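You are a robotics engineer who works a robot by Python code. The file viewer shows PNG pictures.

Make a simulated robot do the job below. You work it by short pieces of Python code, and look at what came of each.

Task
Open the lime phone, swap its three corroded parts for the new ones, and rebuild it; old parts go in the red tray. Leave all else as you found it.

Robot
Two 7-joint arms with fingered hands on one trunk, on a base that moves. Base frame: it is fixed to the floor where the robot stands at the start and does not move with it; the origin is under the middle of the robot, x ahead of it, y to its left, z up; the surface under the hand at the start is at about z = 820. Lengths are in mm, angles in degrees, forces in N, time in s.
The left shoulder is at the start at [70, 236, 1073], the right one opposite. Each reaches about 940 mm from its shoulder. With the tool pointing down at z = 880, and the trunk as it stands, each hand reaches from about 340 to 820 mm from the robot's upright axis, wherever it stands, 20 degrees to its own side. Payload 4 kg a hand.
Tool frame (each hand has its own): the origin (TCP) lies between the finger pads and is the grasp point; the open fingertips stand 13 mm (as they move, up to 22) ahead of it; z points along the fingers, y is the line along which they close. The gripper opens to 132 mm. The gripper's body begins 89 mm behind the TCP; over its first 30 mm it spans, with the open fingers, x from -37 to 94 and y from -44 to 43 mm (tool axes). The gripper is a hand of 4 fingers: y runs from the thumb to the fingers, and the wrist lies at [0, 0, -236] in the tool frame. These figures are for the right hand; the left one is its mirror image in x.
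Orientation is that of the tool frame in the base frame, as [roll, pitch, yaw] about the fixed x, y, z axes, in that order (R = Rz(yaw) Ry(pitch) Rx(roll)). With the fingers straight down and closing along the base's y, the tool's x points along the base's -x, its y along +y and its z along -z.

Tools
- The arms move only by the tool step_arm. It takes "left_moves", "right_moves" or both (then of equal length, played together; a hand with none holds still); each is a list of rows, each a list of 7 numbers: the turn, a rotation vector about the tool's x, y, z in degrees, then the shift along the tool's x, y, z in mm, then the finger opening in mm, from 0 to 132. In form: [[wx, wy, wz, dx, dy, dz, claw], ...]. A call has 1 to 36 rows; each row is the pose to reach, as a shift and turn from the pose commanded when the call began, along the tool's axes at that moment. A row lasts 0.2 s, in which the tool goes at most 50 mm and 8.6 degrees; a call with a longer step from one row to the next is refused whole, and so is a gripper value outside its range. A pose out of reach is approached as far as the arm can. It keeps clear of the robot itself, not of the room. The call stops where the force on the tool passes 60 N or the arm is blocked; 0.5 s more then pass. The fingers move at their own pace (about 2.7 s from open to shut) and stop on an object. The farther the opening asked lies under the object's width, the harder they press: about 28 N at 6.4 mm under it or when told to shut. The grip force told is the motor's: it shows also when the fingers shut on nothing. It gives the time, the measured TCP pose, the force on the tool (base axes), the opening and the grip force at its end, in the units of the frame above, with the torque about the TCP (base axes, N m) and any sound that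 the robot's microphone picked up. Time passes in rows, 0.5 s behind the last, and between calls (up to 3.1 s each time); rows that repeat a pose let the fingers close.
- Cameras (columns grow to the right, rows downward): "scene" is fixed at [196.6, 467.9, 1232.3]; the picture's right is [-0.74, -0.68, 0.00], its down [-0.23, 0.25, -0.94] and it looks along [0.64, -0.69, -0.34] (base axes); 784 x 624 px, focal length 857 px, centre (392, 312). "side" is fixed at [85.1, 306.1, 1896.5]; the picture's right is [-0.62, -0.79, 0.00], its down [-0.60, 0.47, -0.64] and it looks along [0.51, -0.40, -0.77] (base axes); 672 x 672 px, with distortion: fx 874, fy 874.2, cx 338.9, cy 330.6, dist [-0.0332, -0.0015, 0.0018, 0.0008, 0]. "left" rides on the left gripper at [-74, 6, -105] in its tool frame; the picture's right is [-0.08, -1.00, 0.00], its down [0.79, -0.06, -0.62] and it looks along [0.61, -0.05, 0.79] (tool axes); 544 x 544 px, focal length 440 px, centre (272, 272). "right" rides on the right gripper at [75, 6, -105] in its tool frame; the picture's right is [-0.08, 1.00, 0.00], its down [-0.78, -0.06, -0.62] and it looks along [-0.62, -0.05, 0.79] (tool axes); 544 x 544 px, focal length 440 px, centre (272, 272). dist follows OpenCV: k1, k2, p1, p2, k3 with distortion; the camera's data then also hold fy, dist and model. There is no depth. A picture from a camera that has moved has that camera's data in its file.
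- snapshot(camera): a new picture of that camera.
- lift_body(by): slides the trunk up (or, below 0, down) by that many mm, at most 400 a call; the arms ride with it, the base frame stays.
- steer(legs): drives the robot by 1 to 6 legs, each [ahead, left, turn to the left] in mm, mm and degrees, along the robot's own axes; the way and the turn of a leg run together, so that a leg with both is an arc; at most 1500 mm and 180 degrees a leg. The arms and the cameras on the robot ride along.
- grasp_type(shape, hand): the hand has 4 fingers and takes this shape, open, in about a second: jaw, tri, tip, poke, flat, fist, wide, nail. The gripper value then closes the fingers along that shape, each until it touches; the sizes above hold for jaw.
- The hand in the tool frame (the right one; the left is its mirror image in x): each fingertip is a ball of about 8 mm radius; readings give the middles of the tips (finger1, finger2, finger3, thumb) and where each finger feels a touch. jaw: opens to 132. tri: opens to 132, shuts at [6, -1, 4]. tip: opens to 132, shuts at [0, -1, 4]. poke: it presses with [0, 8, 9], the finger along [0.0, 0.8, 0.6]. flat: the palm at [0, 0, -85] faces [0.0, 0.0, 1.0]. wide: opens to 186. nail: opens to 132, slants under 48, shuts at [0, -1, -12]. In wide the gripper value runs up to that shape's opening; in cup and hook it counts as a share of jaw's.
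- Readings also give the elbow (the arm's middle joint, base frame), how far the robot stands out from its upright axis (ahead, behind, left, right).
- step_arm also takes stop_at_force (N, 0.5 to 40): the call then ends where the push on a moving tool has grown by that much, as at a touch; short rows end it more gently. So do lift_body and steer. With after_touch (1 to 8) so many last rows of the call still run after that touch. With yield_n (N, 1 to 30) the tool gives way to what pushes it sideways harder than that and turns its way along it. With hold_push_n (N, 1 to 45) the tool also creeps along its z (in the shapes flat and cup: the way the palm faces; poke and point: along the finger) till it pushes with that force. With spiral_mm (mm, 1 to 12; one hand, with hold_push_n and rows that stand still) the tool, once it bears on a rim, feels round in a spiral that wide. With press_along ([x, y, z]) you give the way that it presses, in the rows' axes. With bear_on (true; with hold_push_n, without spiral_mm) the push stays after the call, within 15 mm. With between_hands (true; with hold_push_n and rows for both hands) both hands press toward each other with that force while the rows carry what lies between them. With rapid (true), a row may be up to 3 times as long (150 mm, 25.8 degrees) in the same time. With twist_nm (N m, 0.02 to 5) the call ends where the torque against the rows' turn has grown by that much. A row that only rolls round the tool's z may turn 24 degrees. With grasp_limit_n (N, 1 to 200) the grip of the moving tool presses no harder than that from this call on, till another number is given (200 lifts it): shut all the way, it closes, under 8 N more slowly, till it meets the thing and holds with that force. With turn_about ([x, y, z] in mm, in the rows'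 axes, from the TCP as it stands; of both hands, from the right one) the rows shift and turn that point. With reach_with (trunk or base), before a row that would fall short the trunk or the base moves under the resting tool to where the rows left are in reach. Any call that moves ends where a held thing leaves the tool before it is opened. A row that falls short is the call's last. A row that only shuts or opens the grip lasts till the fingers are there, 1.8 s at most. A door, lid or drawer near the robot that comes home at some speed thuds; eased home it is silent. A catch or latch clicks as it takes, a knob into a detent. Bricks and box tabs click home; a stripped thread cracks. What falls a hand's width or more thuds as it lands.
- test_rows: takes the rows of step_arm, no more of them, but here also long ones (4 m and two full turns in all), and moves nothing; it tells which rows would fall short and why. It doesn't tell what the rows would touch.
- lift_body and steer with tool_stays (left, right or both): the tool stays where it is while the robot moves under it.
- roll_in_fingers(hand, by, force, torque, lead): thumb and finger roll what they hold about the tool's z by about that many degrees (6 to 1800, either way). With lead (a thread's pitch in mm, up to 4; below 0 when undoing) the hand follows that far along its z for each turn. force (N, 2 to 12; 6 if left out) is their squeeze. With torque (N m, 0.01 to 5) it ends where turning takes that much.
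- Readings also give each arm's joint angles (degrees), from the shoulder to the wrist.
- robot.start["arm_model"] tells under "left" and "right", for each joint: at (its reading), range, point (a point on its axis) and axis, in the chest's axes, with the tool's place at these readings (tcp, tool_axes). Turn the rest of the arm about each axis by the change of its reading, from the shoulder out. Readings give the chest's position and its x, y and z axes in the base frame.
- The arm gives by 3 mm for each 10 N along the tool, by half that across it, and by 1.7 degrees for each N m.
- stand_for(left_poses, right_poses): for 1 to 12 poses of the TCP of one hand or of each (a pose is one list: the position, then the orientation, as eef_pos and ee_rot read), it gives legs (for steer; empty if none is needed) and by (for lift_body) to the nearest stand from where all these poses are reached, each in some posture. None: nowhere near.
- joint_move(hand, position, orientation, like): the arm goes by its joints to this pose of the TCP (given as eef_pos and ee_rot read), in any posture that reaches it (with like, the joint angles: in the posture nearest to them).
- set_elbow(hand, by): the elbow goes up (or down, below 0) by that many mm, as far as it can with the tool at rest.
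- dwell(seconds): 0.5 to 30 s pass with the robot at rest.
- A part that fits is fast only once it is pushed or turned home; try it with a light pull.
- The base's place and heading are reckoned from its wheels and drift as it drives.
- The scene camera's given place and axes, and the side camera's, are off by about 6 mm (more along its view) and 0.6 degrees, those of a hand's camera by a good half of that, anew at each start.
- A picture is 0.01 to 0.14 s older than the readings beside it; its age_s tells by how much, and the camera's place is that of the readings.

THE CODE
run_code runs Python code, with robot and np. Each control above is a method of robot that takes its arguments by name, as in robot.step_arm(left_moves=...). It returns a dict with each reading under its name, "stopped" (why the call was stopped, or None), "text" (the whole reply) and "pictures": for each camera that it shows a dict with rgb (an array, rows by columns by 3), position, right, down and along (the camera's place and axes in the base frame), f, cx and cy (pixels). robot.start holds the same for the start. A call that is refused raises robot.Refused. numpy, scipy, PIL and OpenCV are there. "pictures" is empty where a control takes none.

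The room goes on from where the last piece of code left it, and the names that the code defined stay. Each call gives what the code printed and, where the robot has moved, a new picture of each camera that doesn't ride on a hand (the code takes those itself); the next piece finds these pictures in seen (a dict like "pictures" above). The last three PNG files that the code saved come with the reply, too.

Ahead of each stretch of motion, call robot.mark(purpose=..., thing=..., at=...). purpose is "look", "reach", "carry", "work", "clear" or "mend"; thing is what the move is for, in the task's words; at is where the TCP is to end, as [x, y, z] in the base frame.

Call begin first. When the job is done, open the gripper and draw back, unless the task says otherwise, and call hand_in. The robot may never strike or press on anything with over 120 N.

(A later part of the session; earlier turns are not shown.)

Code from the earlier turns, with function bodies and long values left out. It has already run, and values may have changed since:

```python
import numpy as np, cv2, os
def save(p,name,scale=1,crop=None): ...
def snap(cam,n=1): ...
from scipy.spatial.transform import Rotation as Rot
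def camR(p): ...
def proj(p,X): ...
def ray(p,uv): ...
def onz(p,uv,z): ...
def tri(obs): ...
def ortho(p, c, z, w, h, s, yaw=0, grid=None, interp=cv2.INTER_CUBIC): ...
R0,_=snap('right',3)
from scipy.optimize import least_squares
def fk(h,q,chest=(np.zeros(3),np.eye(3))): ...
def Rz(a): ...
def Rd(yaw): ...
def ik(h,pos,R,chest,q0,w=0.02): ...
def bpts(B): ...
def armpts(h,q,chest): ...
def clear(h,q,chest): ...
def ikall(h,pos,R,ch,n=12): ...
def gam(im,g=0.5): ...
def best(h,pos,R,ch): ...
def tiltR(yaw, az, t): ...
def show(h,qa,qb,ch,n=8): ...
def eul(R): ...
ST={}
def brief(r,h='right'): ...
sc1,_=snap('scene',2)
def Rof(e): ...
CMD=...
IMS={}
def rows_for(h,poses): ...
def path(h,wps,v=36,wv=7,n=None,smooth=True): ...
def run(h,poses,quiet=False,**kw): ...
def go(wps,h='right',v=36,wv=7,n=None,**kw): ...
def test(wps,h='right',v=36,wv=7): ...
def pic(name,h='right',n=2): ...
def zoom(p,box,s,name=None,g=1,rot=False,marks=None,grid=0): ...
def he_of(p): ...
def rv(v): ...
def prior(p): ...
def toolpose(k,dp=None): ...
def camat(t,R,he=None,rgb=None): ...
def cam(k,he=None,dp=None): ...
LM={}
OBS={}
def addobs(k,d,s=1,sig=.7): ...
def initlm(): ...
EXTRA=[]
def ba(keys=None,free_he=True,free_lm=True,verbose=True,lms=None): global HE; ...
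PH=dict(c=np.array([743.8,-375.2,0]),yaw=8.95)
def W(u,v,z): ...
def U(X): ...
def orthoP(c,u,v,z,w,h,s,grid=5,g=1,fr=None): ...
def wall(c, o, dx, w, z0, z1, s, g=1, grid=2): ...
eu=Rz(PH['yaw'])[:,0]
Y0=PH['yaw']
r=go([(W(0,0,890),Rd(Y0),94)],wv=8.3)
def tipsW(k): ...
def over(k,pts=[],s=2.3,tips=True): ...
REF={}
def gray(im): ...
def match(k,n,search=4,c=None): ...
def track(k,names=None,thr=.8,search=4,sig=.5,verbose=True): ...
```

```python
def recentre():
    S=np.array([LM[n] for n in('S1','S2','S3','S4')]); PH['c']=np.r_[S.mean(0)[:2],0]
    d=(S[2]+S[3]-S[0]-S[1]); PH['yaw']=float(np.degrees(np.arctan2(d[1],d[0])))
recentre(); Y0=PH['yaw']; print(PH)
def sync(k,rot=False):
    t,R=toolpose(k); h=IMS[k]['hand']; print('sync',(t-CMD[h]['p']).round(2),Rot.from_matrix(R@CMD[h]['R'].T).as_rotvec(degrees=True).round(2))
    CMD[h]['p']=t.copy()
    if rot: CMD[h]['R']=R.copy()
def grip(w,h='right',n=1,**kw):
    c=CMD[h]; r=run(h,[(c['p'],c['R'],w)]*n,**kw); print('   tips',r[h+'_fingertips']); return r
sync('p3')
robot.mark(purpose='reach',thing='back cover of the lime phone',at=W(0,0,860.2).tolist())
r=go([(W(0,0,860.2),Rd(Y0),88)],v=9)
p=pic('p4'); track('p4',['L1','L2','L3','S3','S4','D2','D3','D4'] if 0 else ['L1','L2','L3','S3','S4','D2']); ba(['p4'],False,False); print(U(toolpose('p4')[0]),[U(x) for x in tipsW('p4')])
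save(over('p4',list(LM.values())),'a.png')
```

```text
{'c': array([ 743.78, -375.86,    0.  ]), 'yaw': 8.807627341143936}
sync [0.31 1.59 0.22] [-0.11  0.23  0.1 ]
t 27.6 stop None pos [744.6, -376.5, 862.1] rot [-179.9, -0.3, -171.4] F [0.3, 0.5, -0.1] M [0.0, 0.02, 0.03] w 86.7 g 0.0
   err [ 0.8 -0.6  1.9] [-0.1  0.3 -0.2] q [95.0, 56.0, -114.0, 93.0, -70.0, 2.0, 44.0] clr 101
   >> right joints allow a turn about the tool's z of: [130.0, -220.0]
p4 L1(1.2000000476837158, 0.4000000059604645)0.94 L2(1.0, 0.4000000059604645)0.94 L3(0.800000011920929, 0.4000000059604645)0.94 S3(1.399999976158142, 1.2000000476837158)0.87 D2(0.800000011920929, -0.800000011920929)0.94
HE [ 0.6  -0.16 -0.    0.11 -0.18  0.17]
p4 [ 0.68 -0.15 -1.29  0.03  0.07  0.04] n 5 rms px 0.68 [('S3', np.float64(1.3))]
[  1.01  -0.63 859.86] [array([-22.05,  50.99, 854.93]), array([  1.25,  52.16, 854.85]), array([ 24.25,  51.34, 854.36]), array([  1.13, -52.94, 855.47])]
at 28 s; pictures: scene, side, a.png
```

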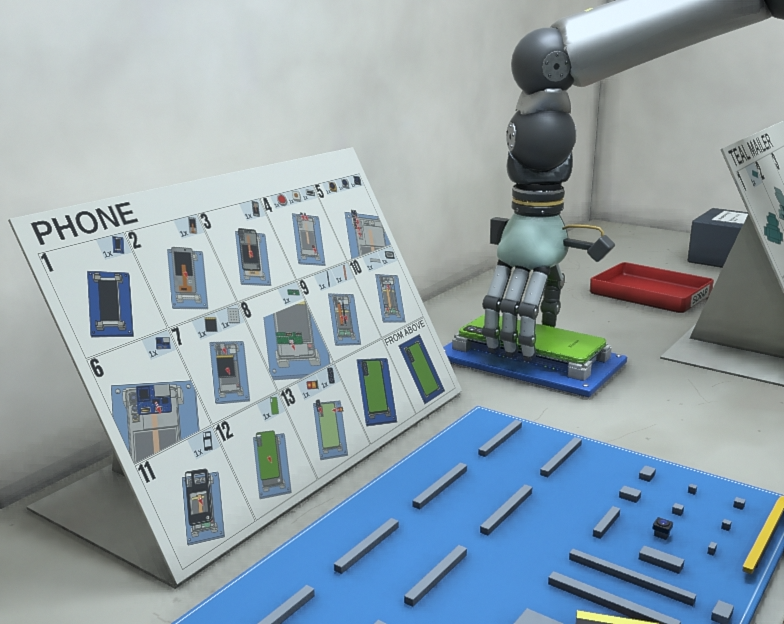

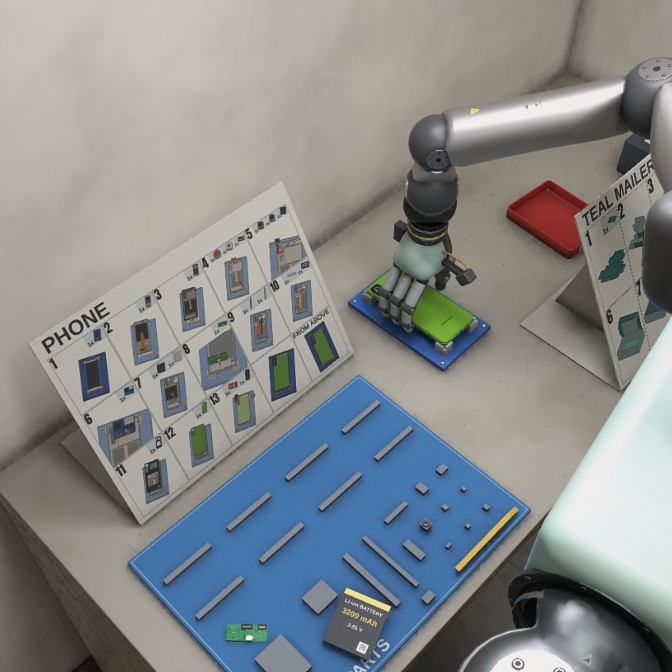

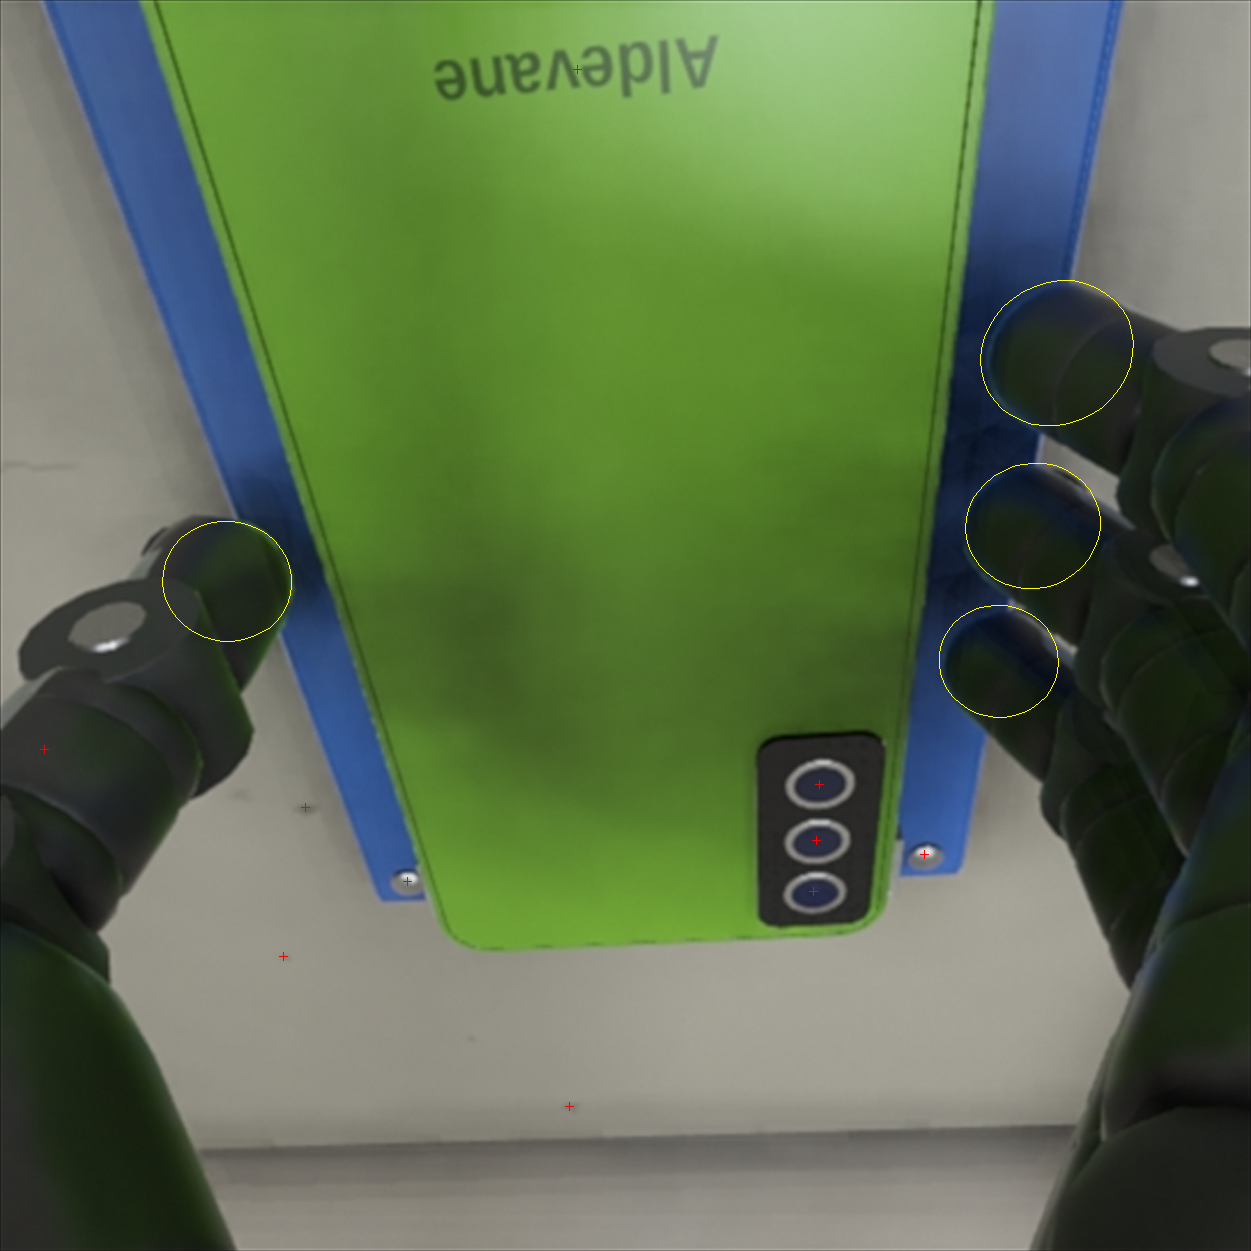

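```python
addobs('p4',dict(T=(576,68),D3=(569,1106),D4=(283,957),S4=(406,881),S3=(925,856)),2.3,1.0)
r=grip(70,n=2)
p=pic('p5'); save(over('p5',list(LM.values())),'a.png')
robot.mark(purpose='work',thing='back cover of the lime phone',at=W(0,0,868).tolist())
c=CMD['right']; r=go([(c['p']+[0,0,8],None,70)],n=10,stop_at_force=14)
p=pic('p6'); save(over('p6',list(LM.values())),'b.png')
save(snap('scene')[0],'c.png',6,(435,290,640,410))
```

```text
t 29.1 stop None pos [744.4, -375.6, 859.4] rot [-180.0, -0.3, -171.4] F [0.1, 0.6, -0.3] M [0.05, -0.05, 0.05] w 71.3 g 14.4
   err [ 0.6  0.3 -0.8] [-0.   0.3 -0.2] q [95.0, 56.0, -114.0, 93.0, -70.0, 2.0, 44.0] clr 101
   >> left_mean force: [0.04, 0.29, 0.12]
   >> right_mean force: [0.19, 0.45, 0.06]
   >> right_touch: [[23.3, 38.5, 4.9], [-0.2, 37.2, 5.5], [-23.6, 38.0, 4.1], [0.5, -38.7, 4.1]]
   >> right joints allow a turn about the tool's z of: [130.0, -220.0]
   tips [[22.1, 44.4, 4.5], [0.2, 44.1, 4.7], [-22.6, 45.2, 5.0], [0.4, -45.3, 3.8]]
t 31.6 stop None pos [744.7, -373.4, 870.7] rot [-179.8, -0.2, -171.4] F [0.3, 2.7, 0.0] M [-0.03, 0.03, 0.0] w 66.8 g 0.5
   err [0.9 2.5 2.5] [-0.2  0.2 -0.2] q [96.0, 57.0, -113.0, 93.0, -72.0, 2.0, 44.0] clr 106
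   >> right_touch: [[22.4, 36.5, 5.7], [-0.1, 35.9, 6.0], [-22.2, 36.2, 6.0], [-0.2, -41.0, 11.8]]
   >> right joints allow a turn about the tool's z of: [130.0, -220.0]
at 32 s; pictures: scene, side, a.png, b.png, c.png
```

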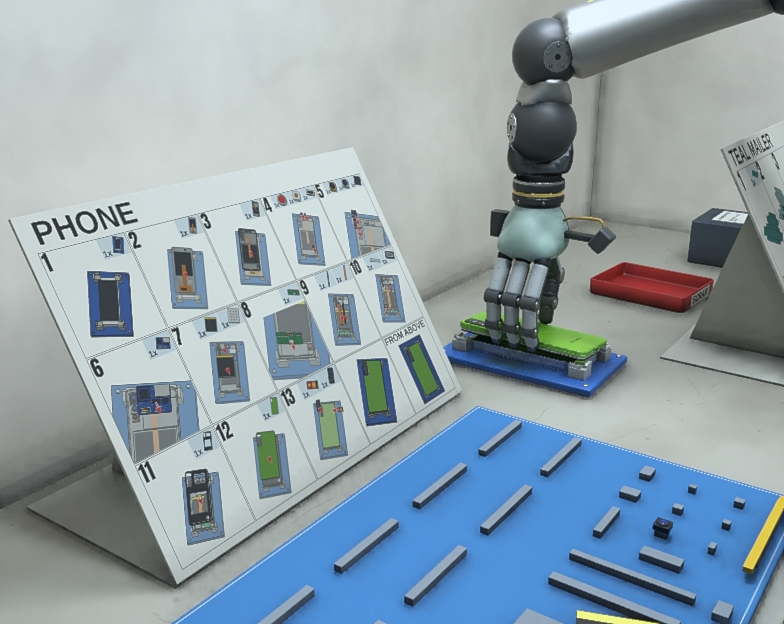

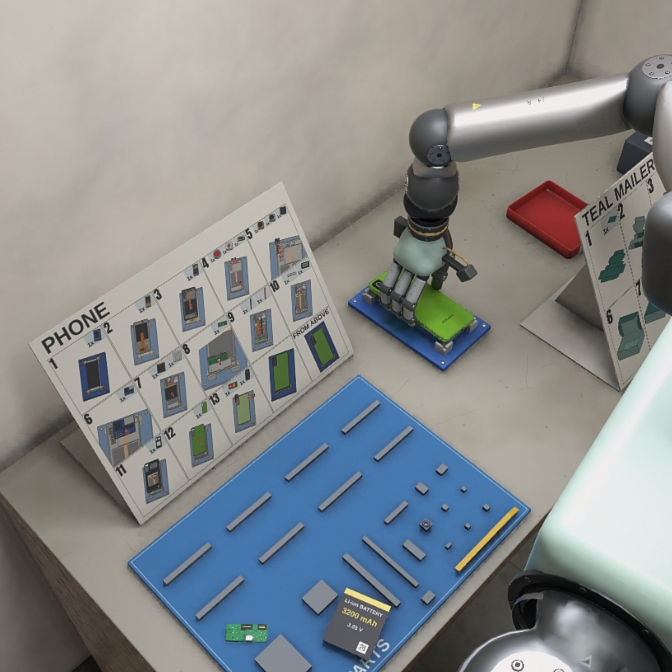

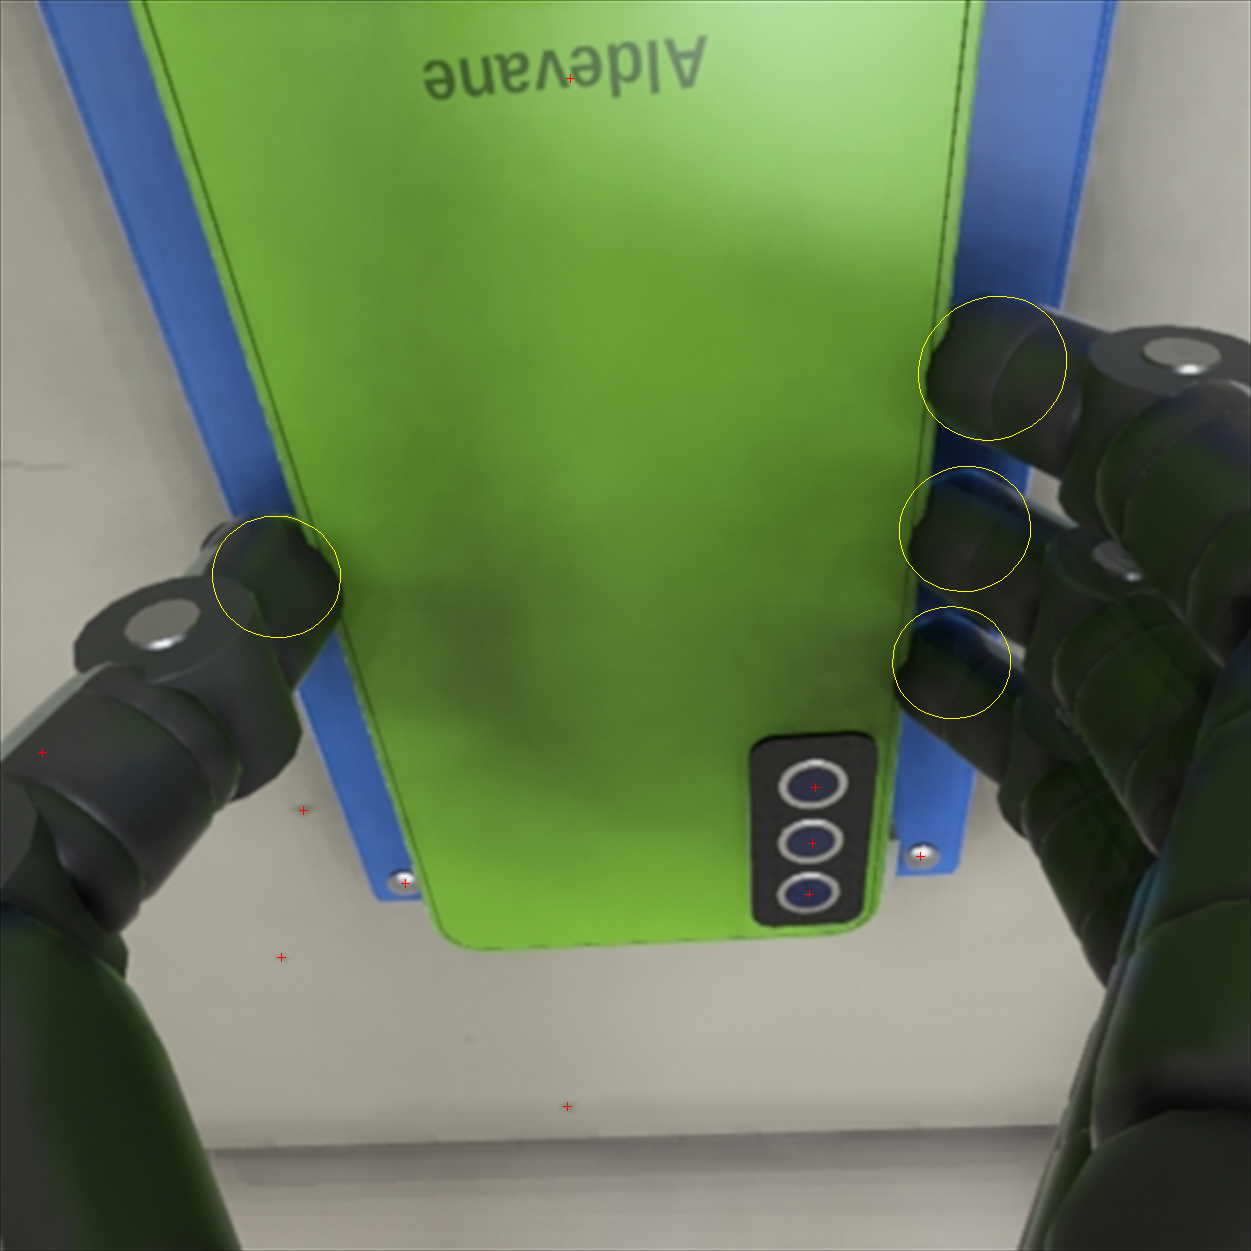

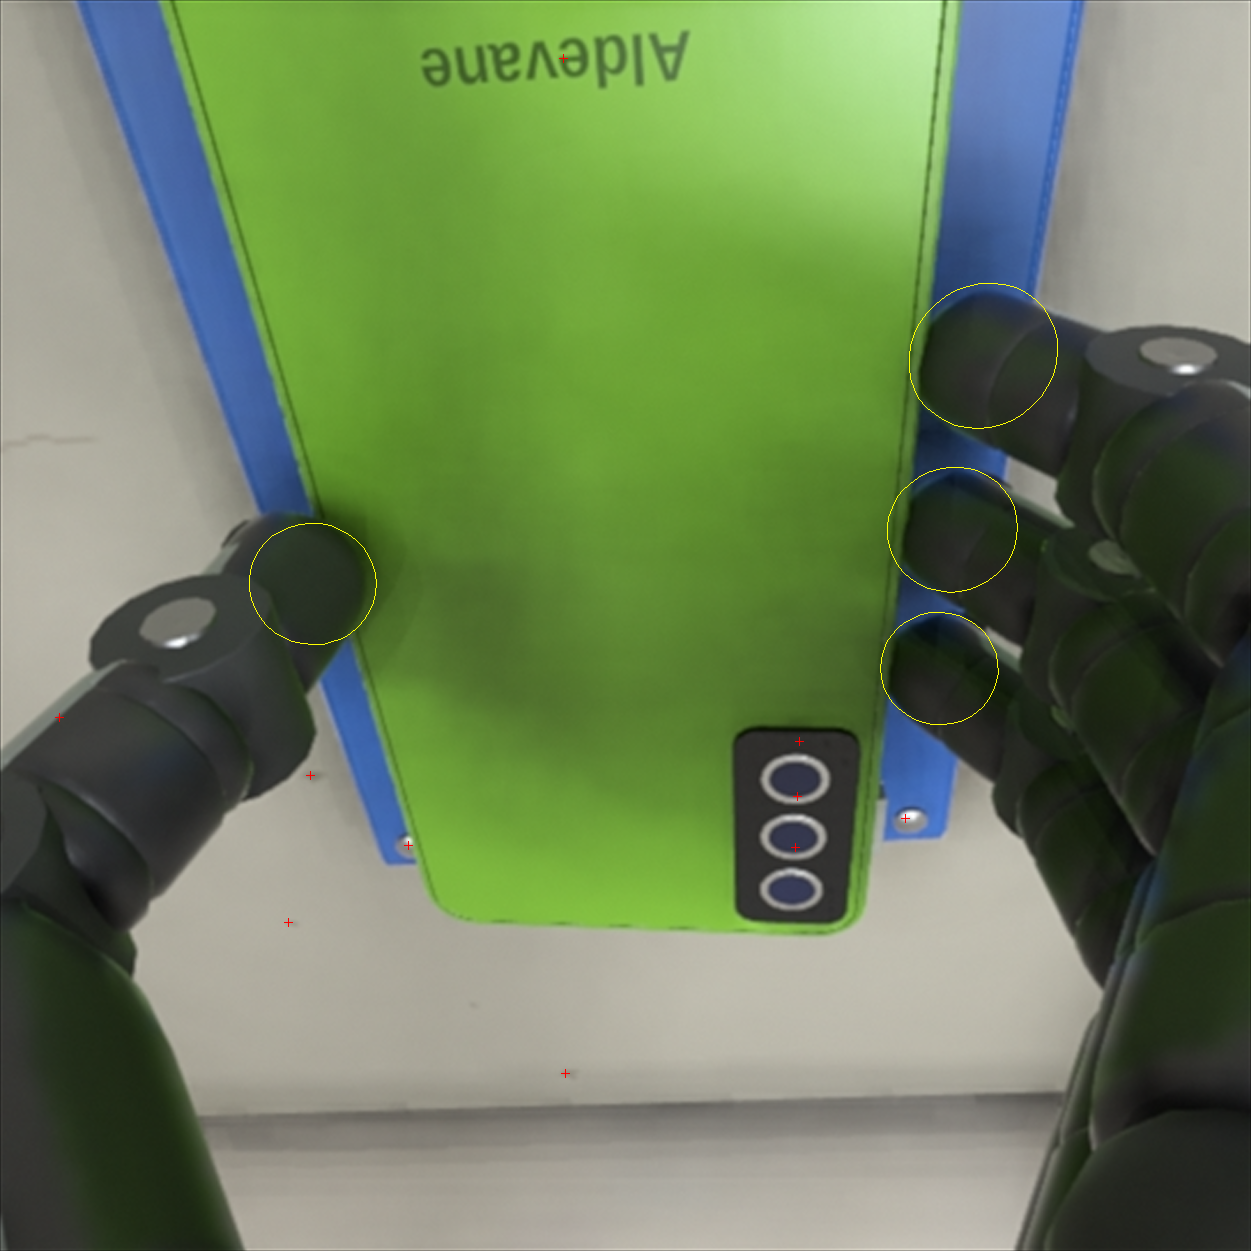

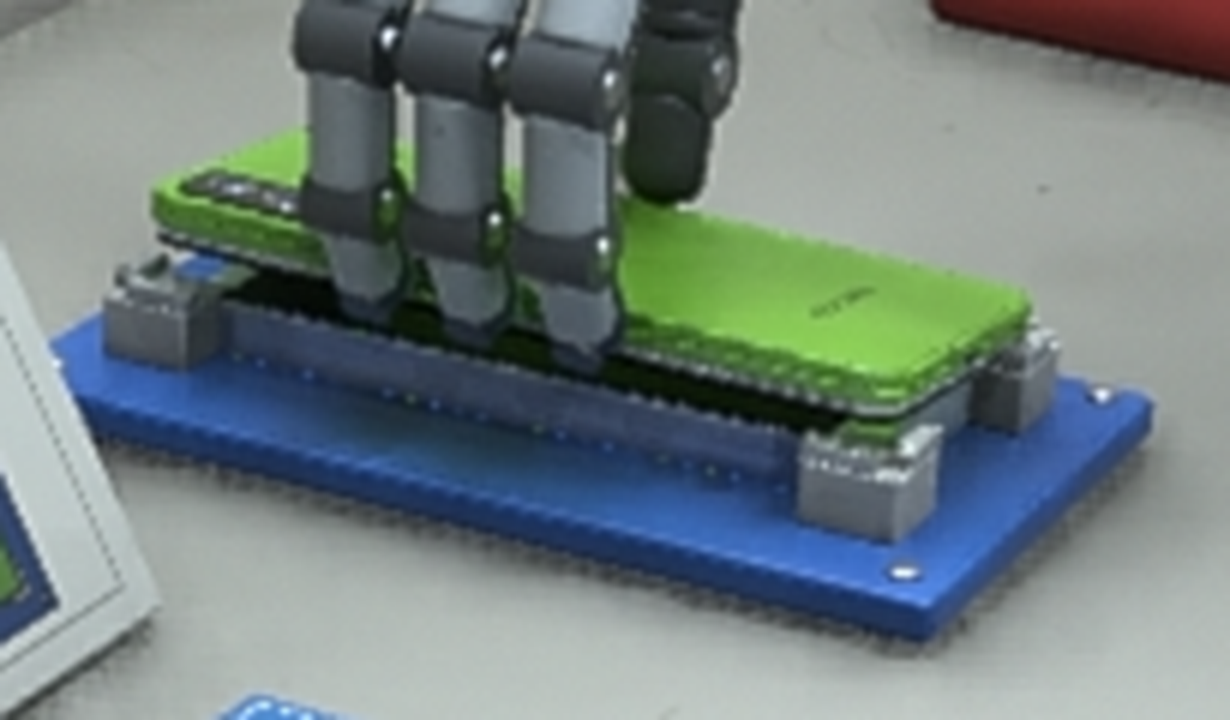

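```python
addobs('p6',dict(S3=(910,820),D2=(315,776),D3=(571,1074),D4=(294,922)),2.3,1.0)
addobs('p5',dict(S3=(922,856),D2=(302,808),D3=(566,1106),D4=(282,957),S4=(402,881),T=(565,68)),2.3,1.0)
track('p5',['L1','L2','L3'])
ba(['p4','p5','p6'],False,False)
for k in ('p4','p5','p6'): print(k,U(toolpose(k)[0]))
def rigid(k,model,uvs,sig=(3,3,6,8,8,3),ctr=None):
    c=cam(k) if isinstance(k,str) else k; model=np.array(model,float); ctr=model.mean(0) if ctr is None else ctr; Rp=Rz(PH['yaw'])
    def f(x): return np.r_[((proj(c,(model-ctr)@(Rp@rv(x[3:])@Rp.T).T+ctr+Rp@x[:3])-np.array(uvs))/.5).ravel(),x/np.array(sig)]
    s=least_squares(f,np.zeros(6)); return s.x,np.abs(s.fun[:-6]).max()*.5
print(rigid('p6',[LM[n] for n in('L1','L2','L3','T')]+[onz(cam('p5'),np.array(a)/2.3,857.5) for a in[(452,940),(424,85),(706,38)]],np.array([(791,889),(793,836),(795,778),(555,58),(446,912),(421,72),(689,33)])/2.3,ctr=W(0,0,855)))
print(ST['right_fingertips'])
save(snap('side')[0],'c.png',7,(335,250,505,385))
```

```text
p5 L1(-0.699999988079071, -0.4000000059604645)0.95 L2(-0.800000011920929, -0.5)0.95 L3(-0.699999988079071, -0.5)0.94
HE [ 0.6  -0.16 -0.    0.11 -0.18  0.17]
p4 [ 0.84 -0.07 -1.43  0.03  0.06  0.02] n 9 rms px 0.38 []
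p5 [ 0.78  0.49 -0.03 -0.06  0.04 -0.04] n 9 rms px 0.59 [('S3', np.float64(1.2))]
p6 [-0.1  -0.81  0.02 -0.05 -0.   -0.09] n 4 rms px 0.52 []
p4 [  1.18  -0.58 859.72]
p5 [  1.17   0.45 859.77]
p6 [  0.42   0.36 869.47]
(array([-0.71, -1.67,  5.12,  4.88, -1.38, -0.43]), np.float64(0.8521280283142403))
[[23.6, 43.2, 4.7], [-0.1, 42.7, 5.2], [-23.3, 43.5, 4.7], [-0.7, -40.6, 3.2]]
at 32 s; pictures: c.png
```

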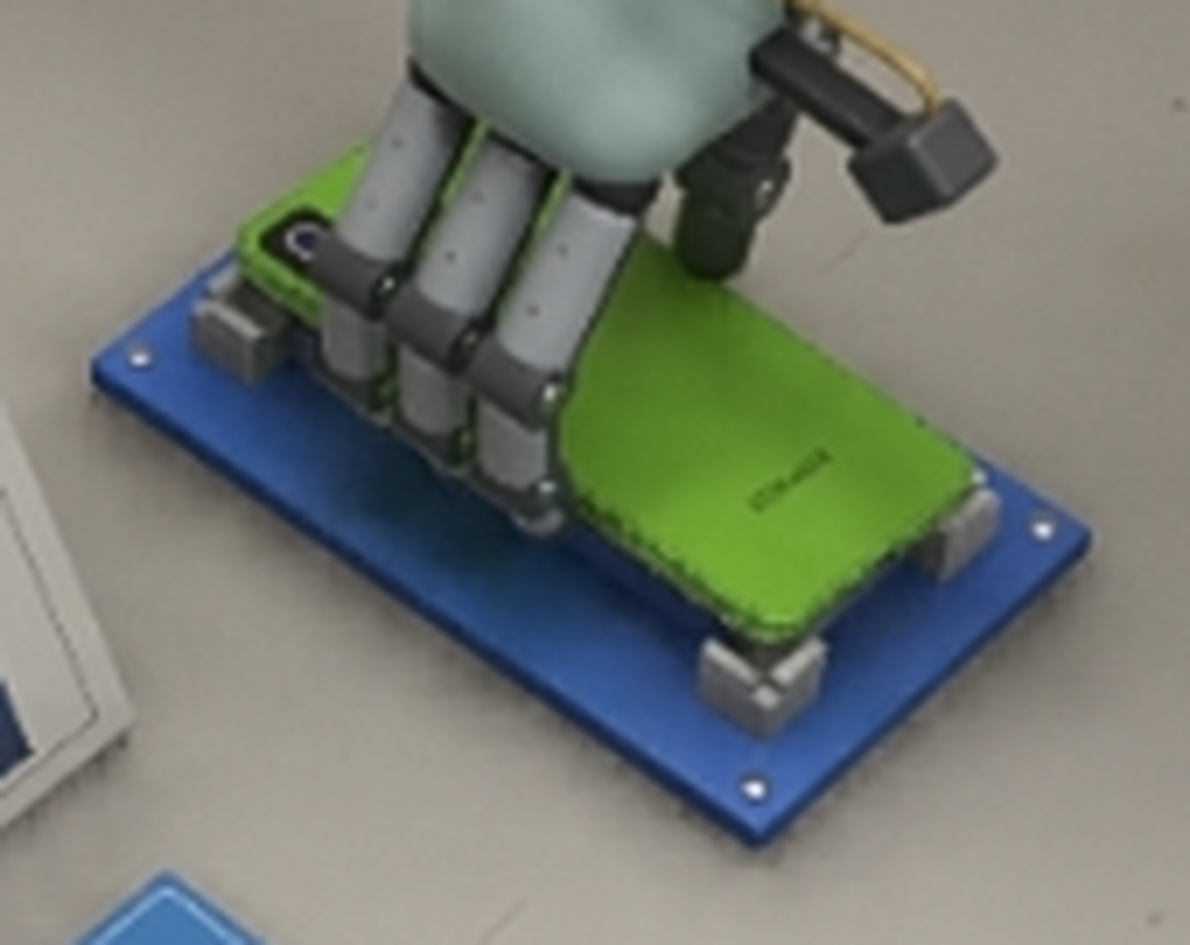

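```python
sync('p6')
eu=Rz(Y0)[:,0]; ev=Rz(Y0)[:,1]; ez=np.array([0,0,1.])
c=CMD['right']; piv=W(0,-40,859); Rr=rv(-5.2*eu)
tp=piv+Rr@(c['p']-piv)+1.3*ev-1.8*ez
robot.mark(purpose='mend',thing='lime phone tipped in its jig',at=tp.tolist())
r=go([(tp,Rr@c['R'],70)],n=6,stop_at_force=8)
p=pic('p7'); save(over('p7',list(LM.values())),'a.png')
save(snap('scene')[0],'c.png',6,(435,290,640,410))
```

```text
sync [0.36 0.42 1.27] [-0.17  0.08 -0.19]
t 33.4 stop None pos [744.0, -372.4, 865.0] rot [-175.0, -0.1, -171.4] F [0.1, 2.5, 4.2] M [-0.06, -0.02, 0.0] w 70.6 g 2.8
   err [0.2 1.  1. ] [ 0.2  0.1 -0.2] q [95.0, 53.0, -114.0, 93.0, -74.0, -1.0, 48.0] clr 102
   >> right_touch: [[23.0, 35.8, 6.2], [0.7, 36.6, 5.9], [-22.9, 36.2, 6.4], [-0.8, -40.9, 11.3]]
   >> right joints allow a turn about the tool's z of: [120.0, -220.0]
at 33 s; pictures: scene, side, a.png, c.png
```

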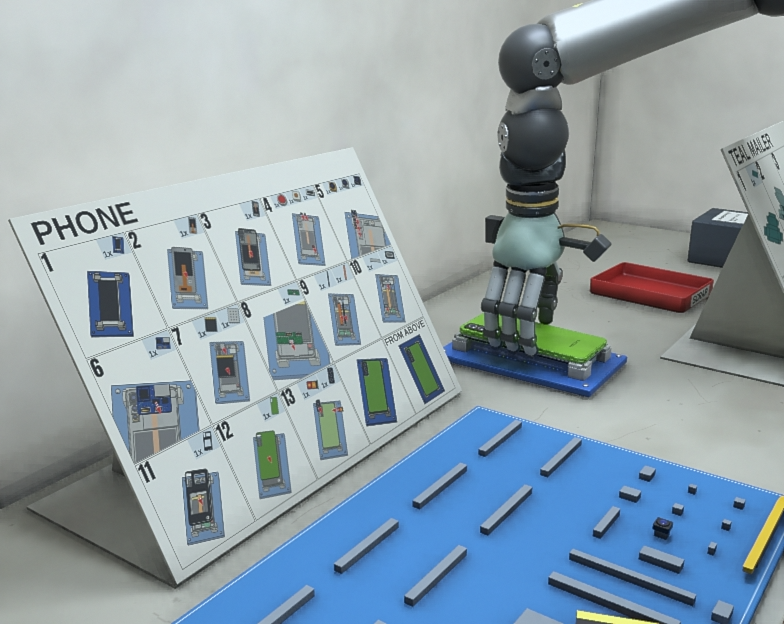

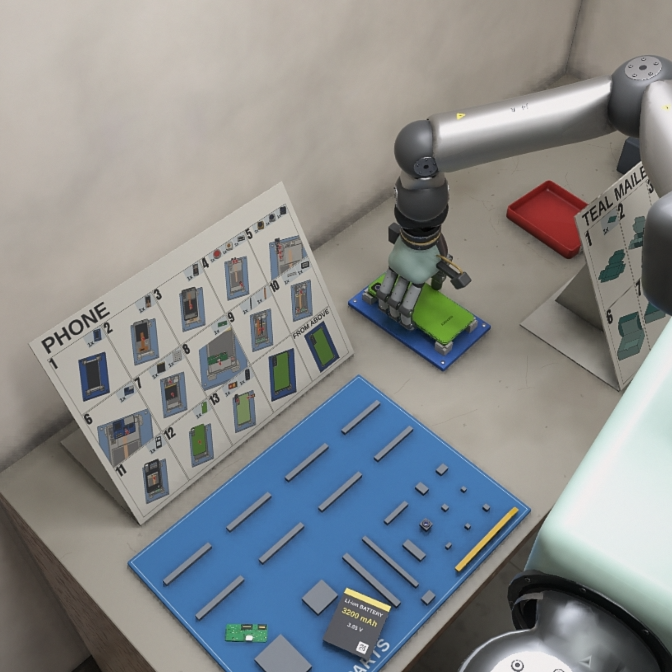

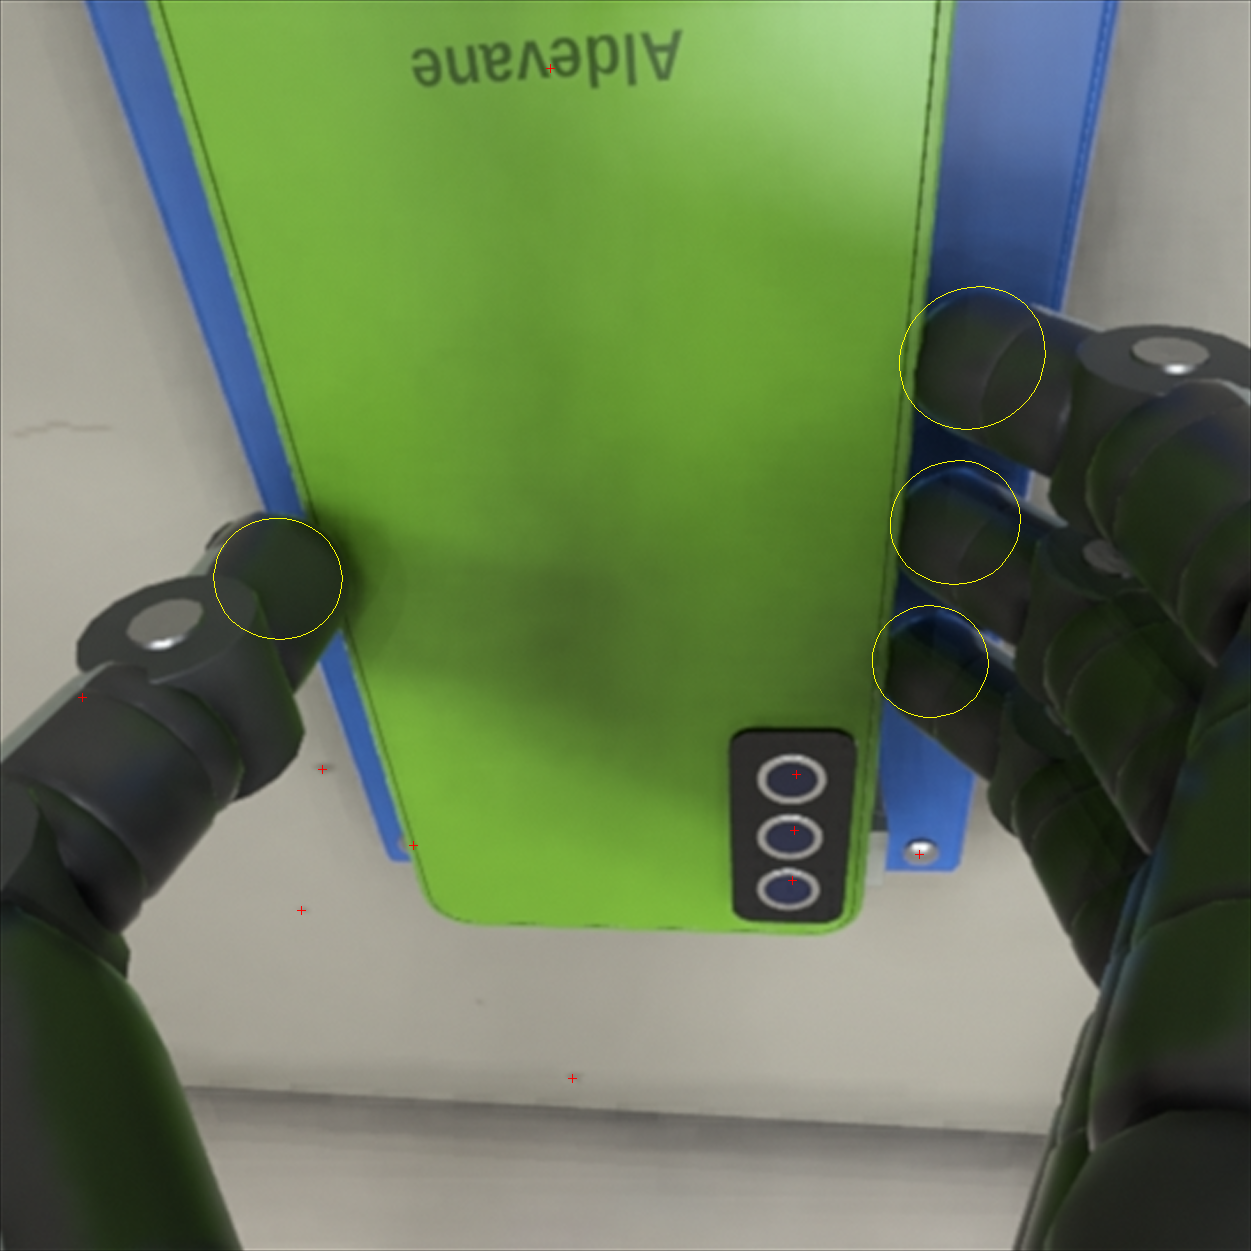

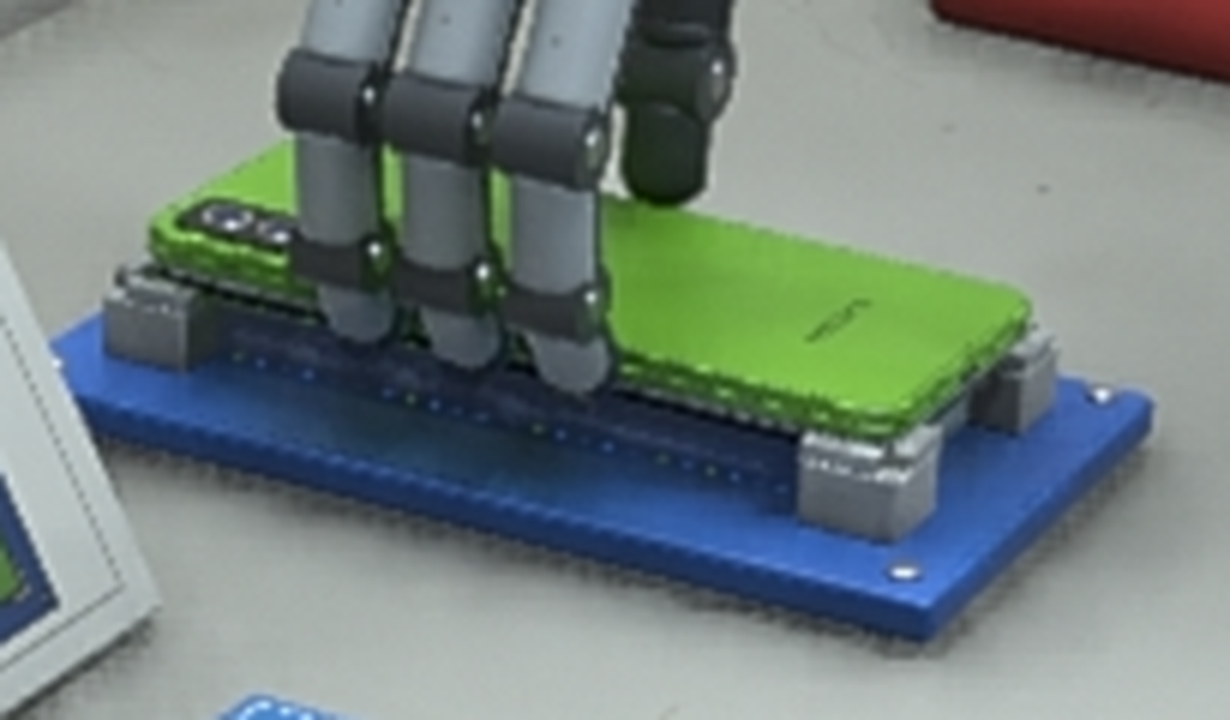

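```python
c=CMD['right']; tp=c['p']+2.6*ev-0.6*ez
robot.mark(purpose='mend',thing='lime phone tipped in its jig',at=tp.tolist())
r=go([(tp,None,70)],n=4)
p=pic('p8'); save(over('p8',list(LM.values())),'a.png')
save(snap('scene')[0],'c.png',6,(435,290,640,410))
```

```text
t 34.7 stop None pos [741.9, -371.2, 864.7] rot [-174.8, -0.1, -171.4] F [1.4, 1.3, 1.9] M [-0.18, -0.03, -0.02] w 69.3 g 2.5
   err [-1.5 -0.4  1.3] [-0.   0.1 -0.2] q [96.0, 53.0, -115.0, 94.0, -73.0, -1.0, 48.0] clr 100
   >> right_touch: [[23.3, 34.6, 5.0], [-0.4, 35.2, 6.8], [-24.3, 34.8, 6.0], [-0.1, -43.3, 10.3]]
   >> right joints allow a turn about the tool's z of: [120.0, -230.0]
at 35 s; pictures: scene, side, a.png, c.png
```

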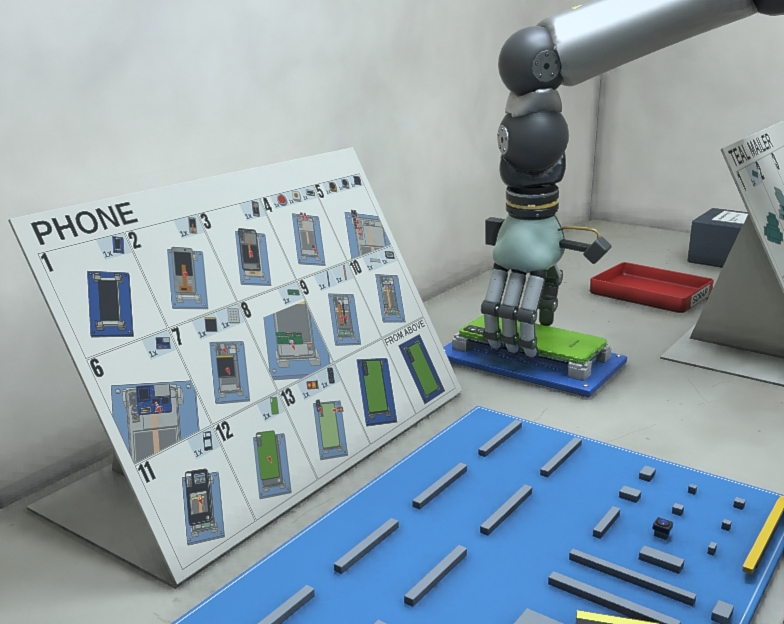

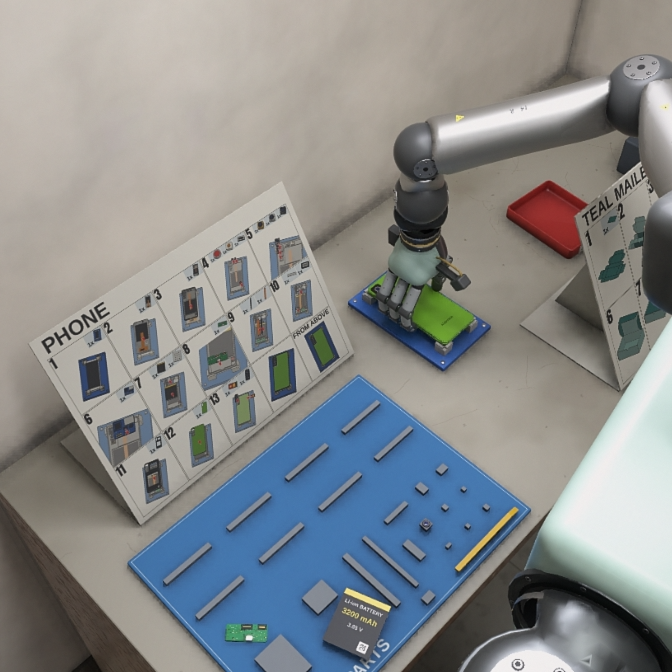

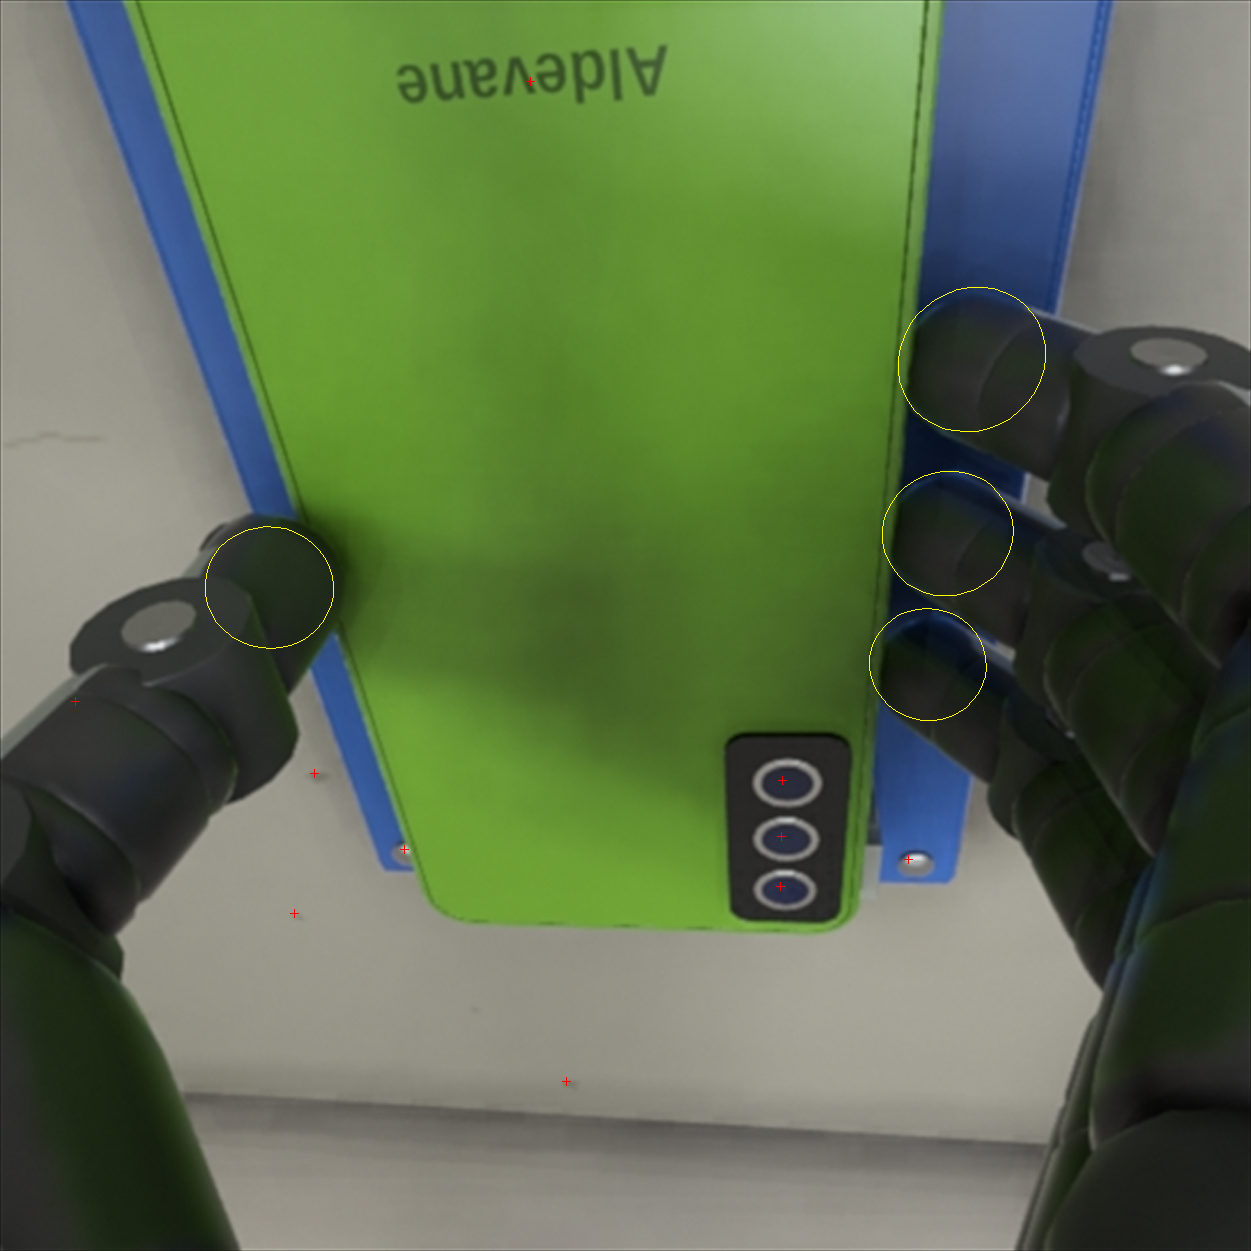

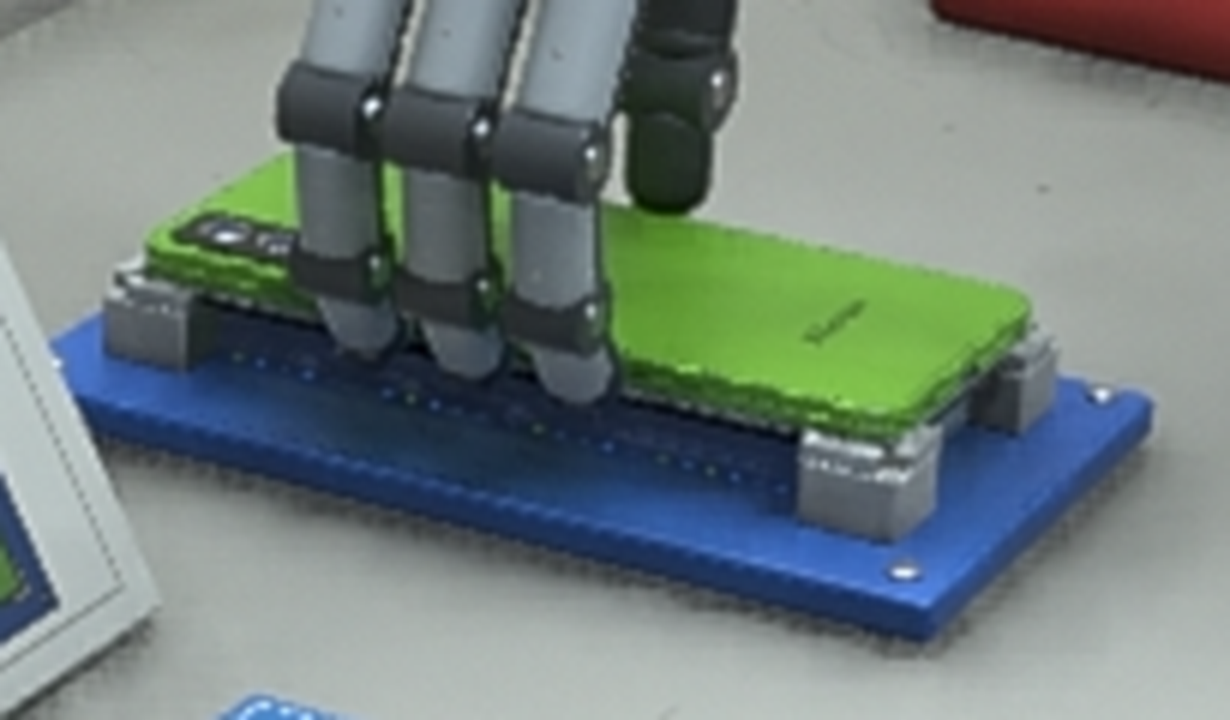

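```python
addobs('p8',dict(S3=(915,863),D2=(320,776),D3=(571,1084),D4=(298,916)),2.3,1.0)
track('p8',['L1','L2','L3']); ba(['p8'],False,False); print(U(toolpose('p8')[0]))
cT=camat(np.zeros(3),np.eye(3))
def onx(uv,x,c=cT):
    d=ray(c,uv); return c['position']+d*(x-c['position'][0])/d[0]
print('finger1 DIP',onx(np.array([1181,354])/2.3,31.5),'thumb DIP',onx(np.array([162,622])/2.3,10))
a=snap('scene',2)[0]['rgb']; d=np.clip(128+2*(a.astype(int)-sc1['rgb']),0,255).astype(np.uint8)
save(np.vstack([zoom(a,(435,300,640,410),6),zoom(d,(435,300,640,410),6)]),'a.png')
save(np.hstack([zoom(IMS['p5'],(70,200,190,320),6,g=.5),zoom(IMS['p5'],(380,110,544,330),720/220,g=.5)[:720]]),'b.png')
```

```text
p8 L1(0.699999988079071, 0.6000000238418579)0.95 L2(0.5, 0.6000000238418579)0.94 L3(0.5, 0.5)0.94
HE [ 0.6  -0.16 -0.    0.11 -0.18  0.17]
p8 [-0.17 -0.62 -0.2  -0.05  0.06 -0.12] n 7 rms px 0.54 [('S3', np.float64(1.1))]
[ -0.62   4.38 863.84]
finger1 DIP [ 31.5   55.13 -14.95] thumb DIP [ 10.   -49.45 -17.61]
at 35 s; pictures: a.png, b.png
```

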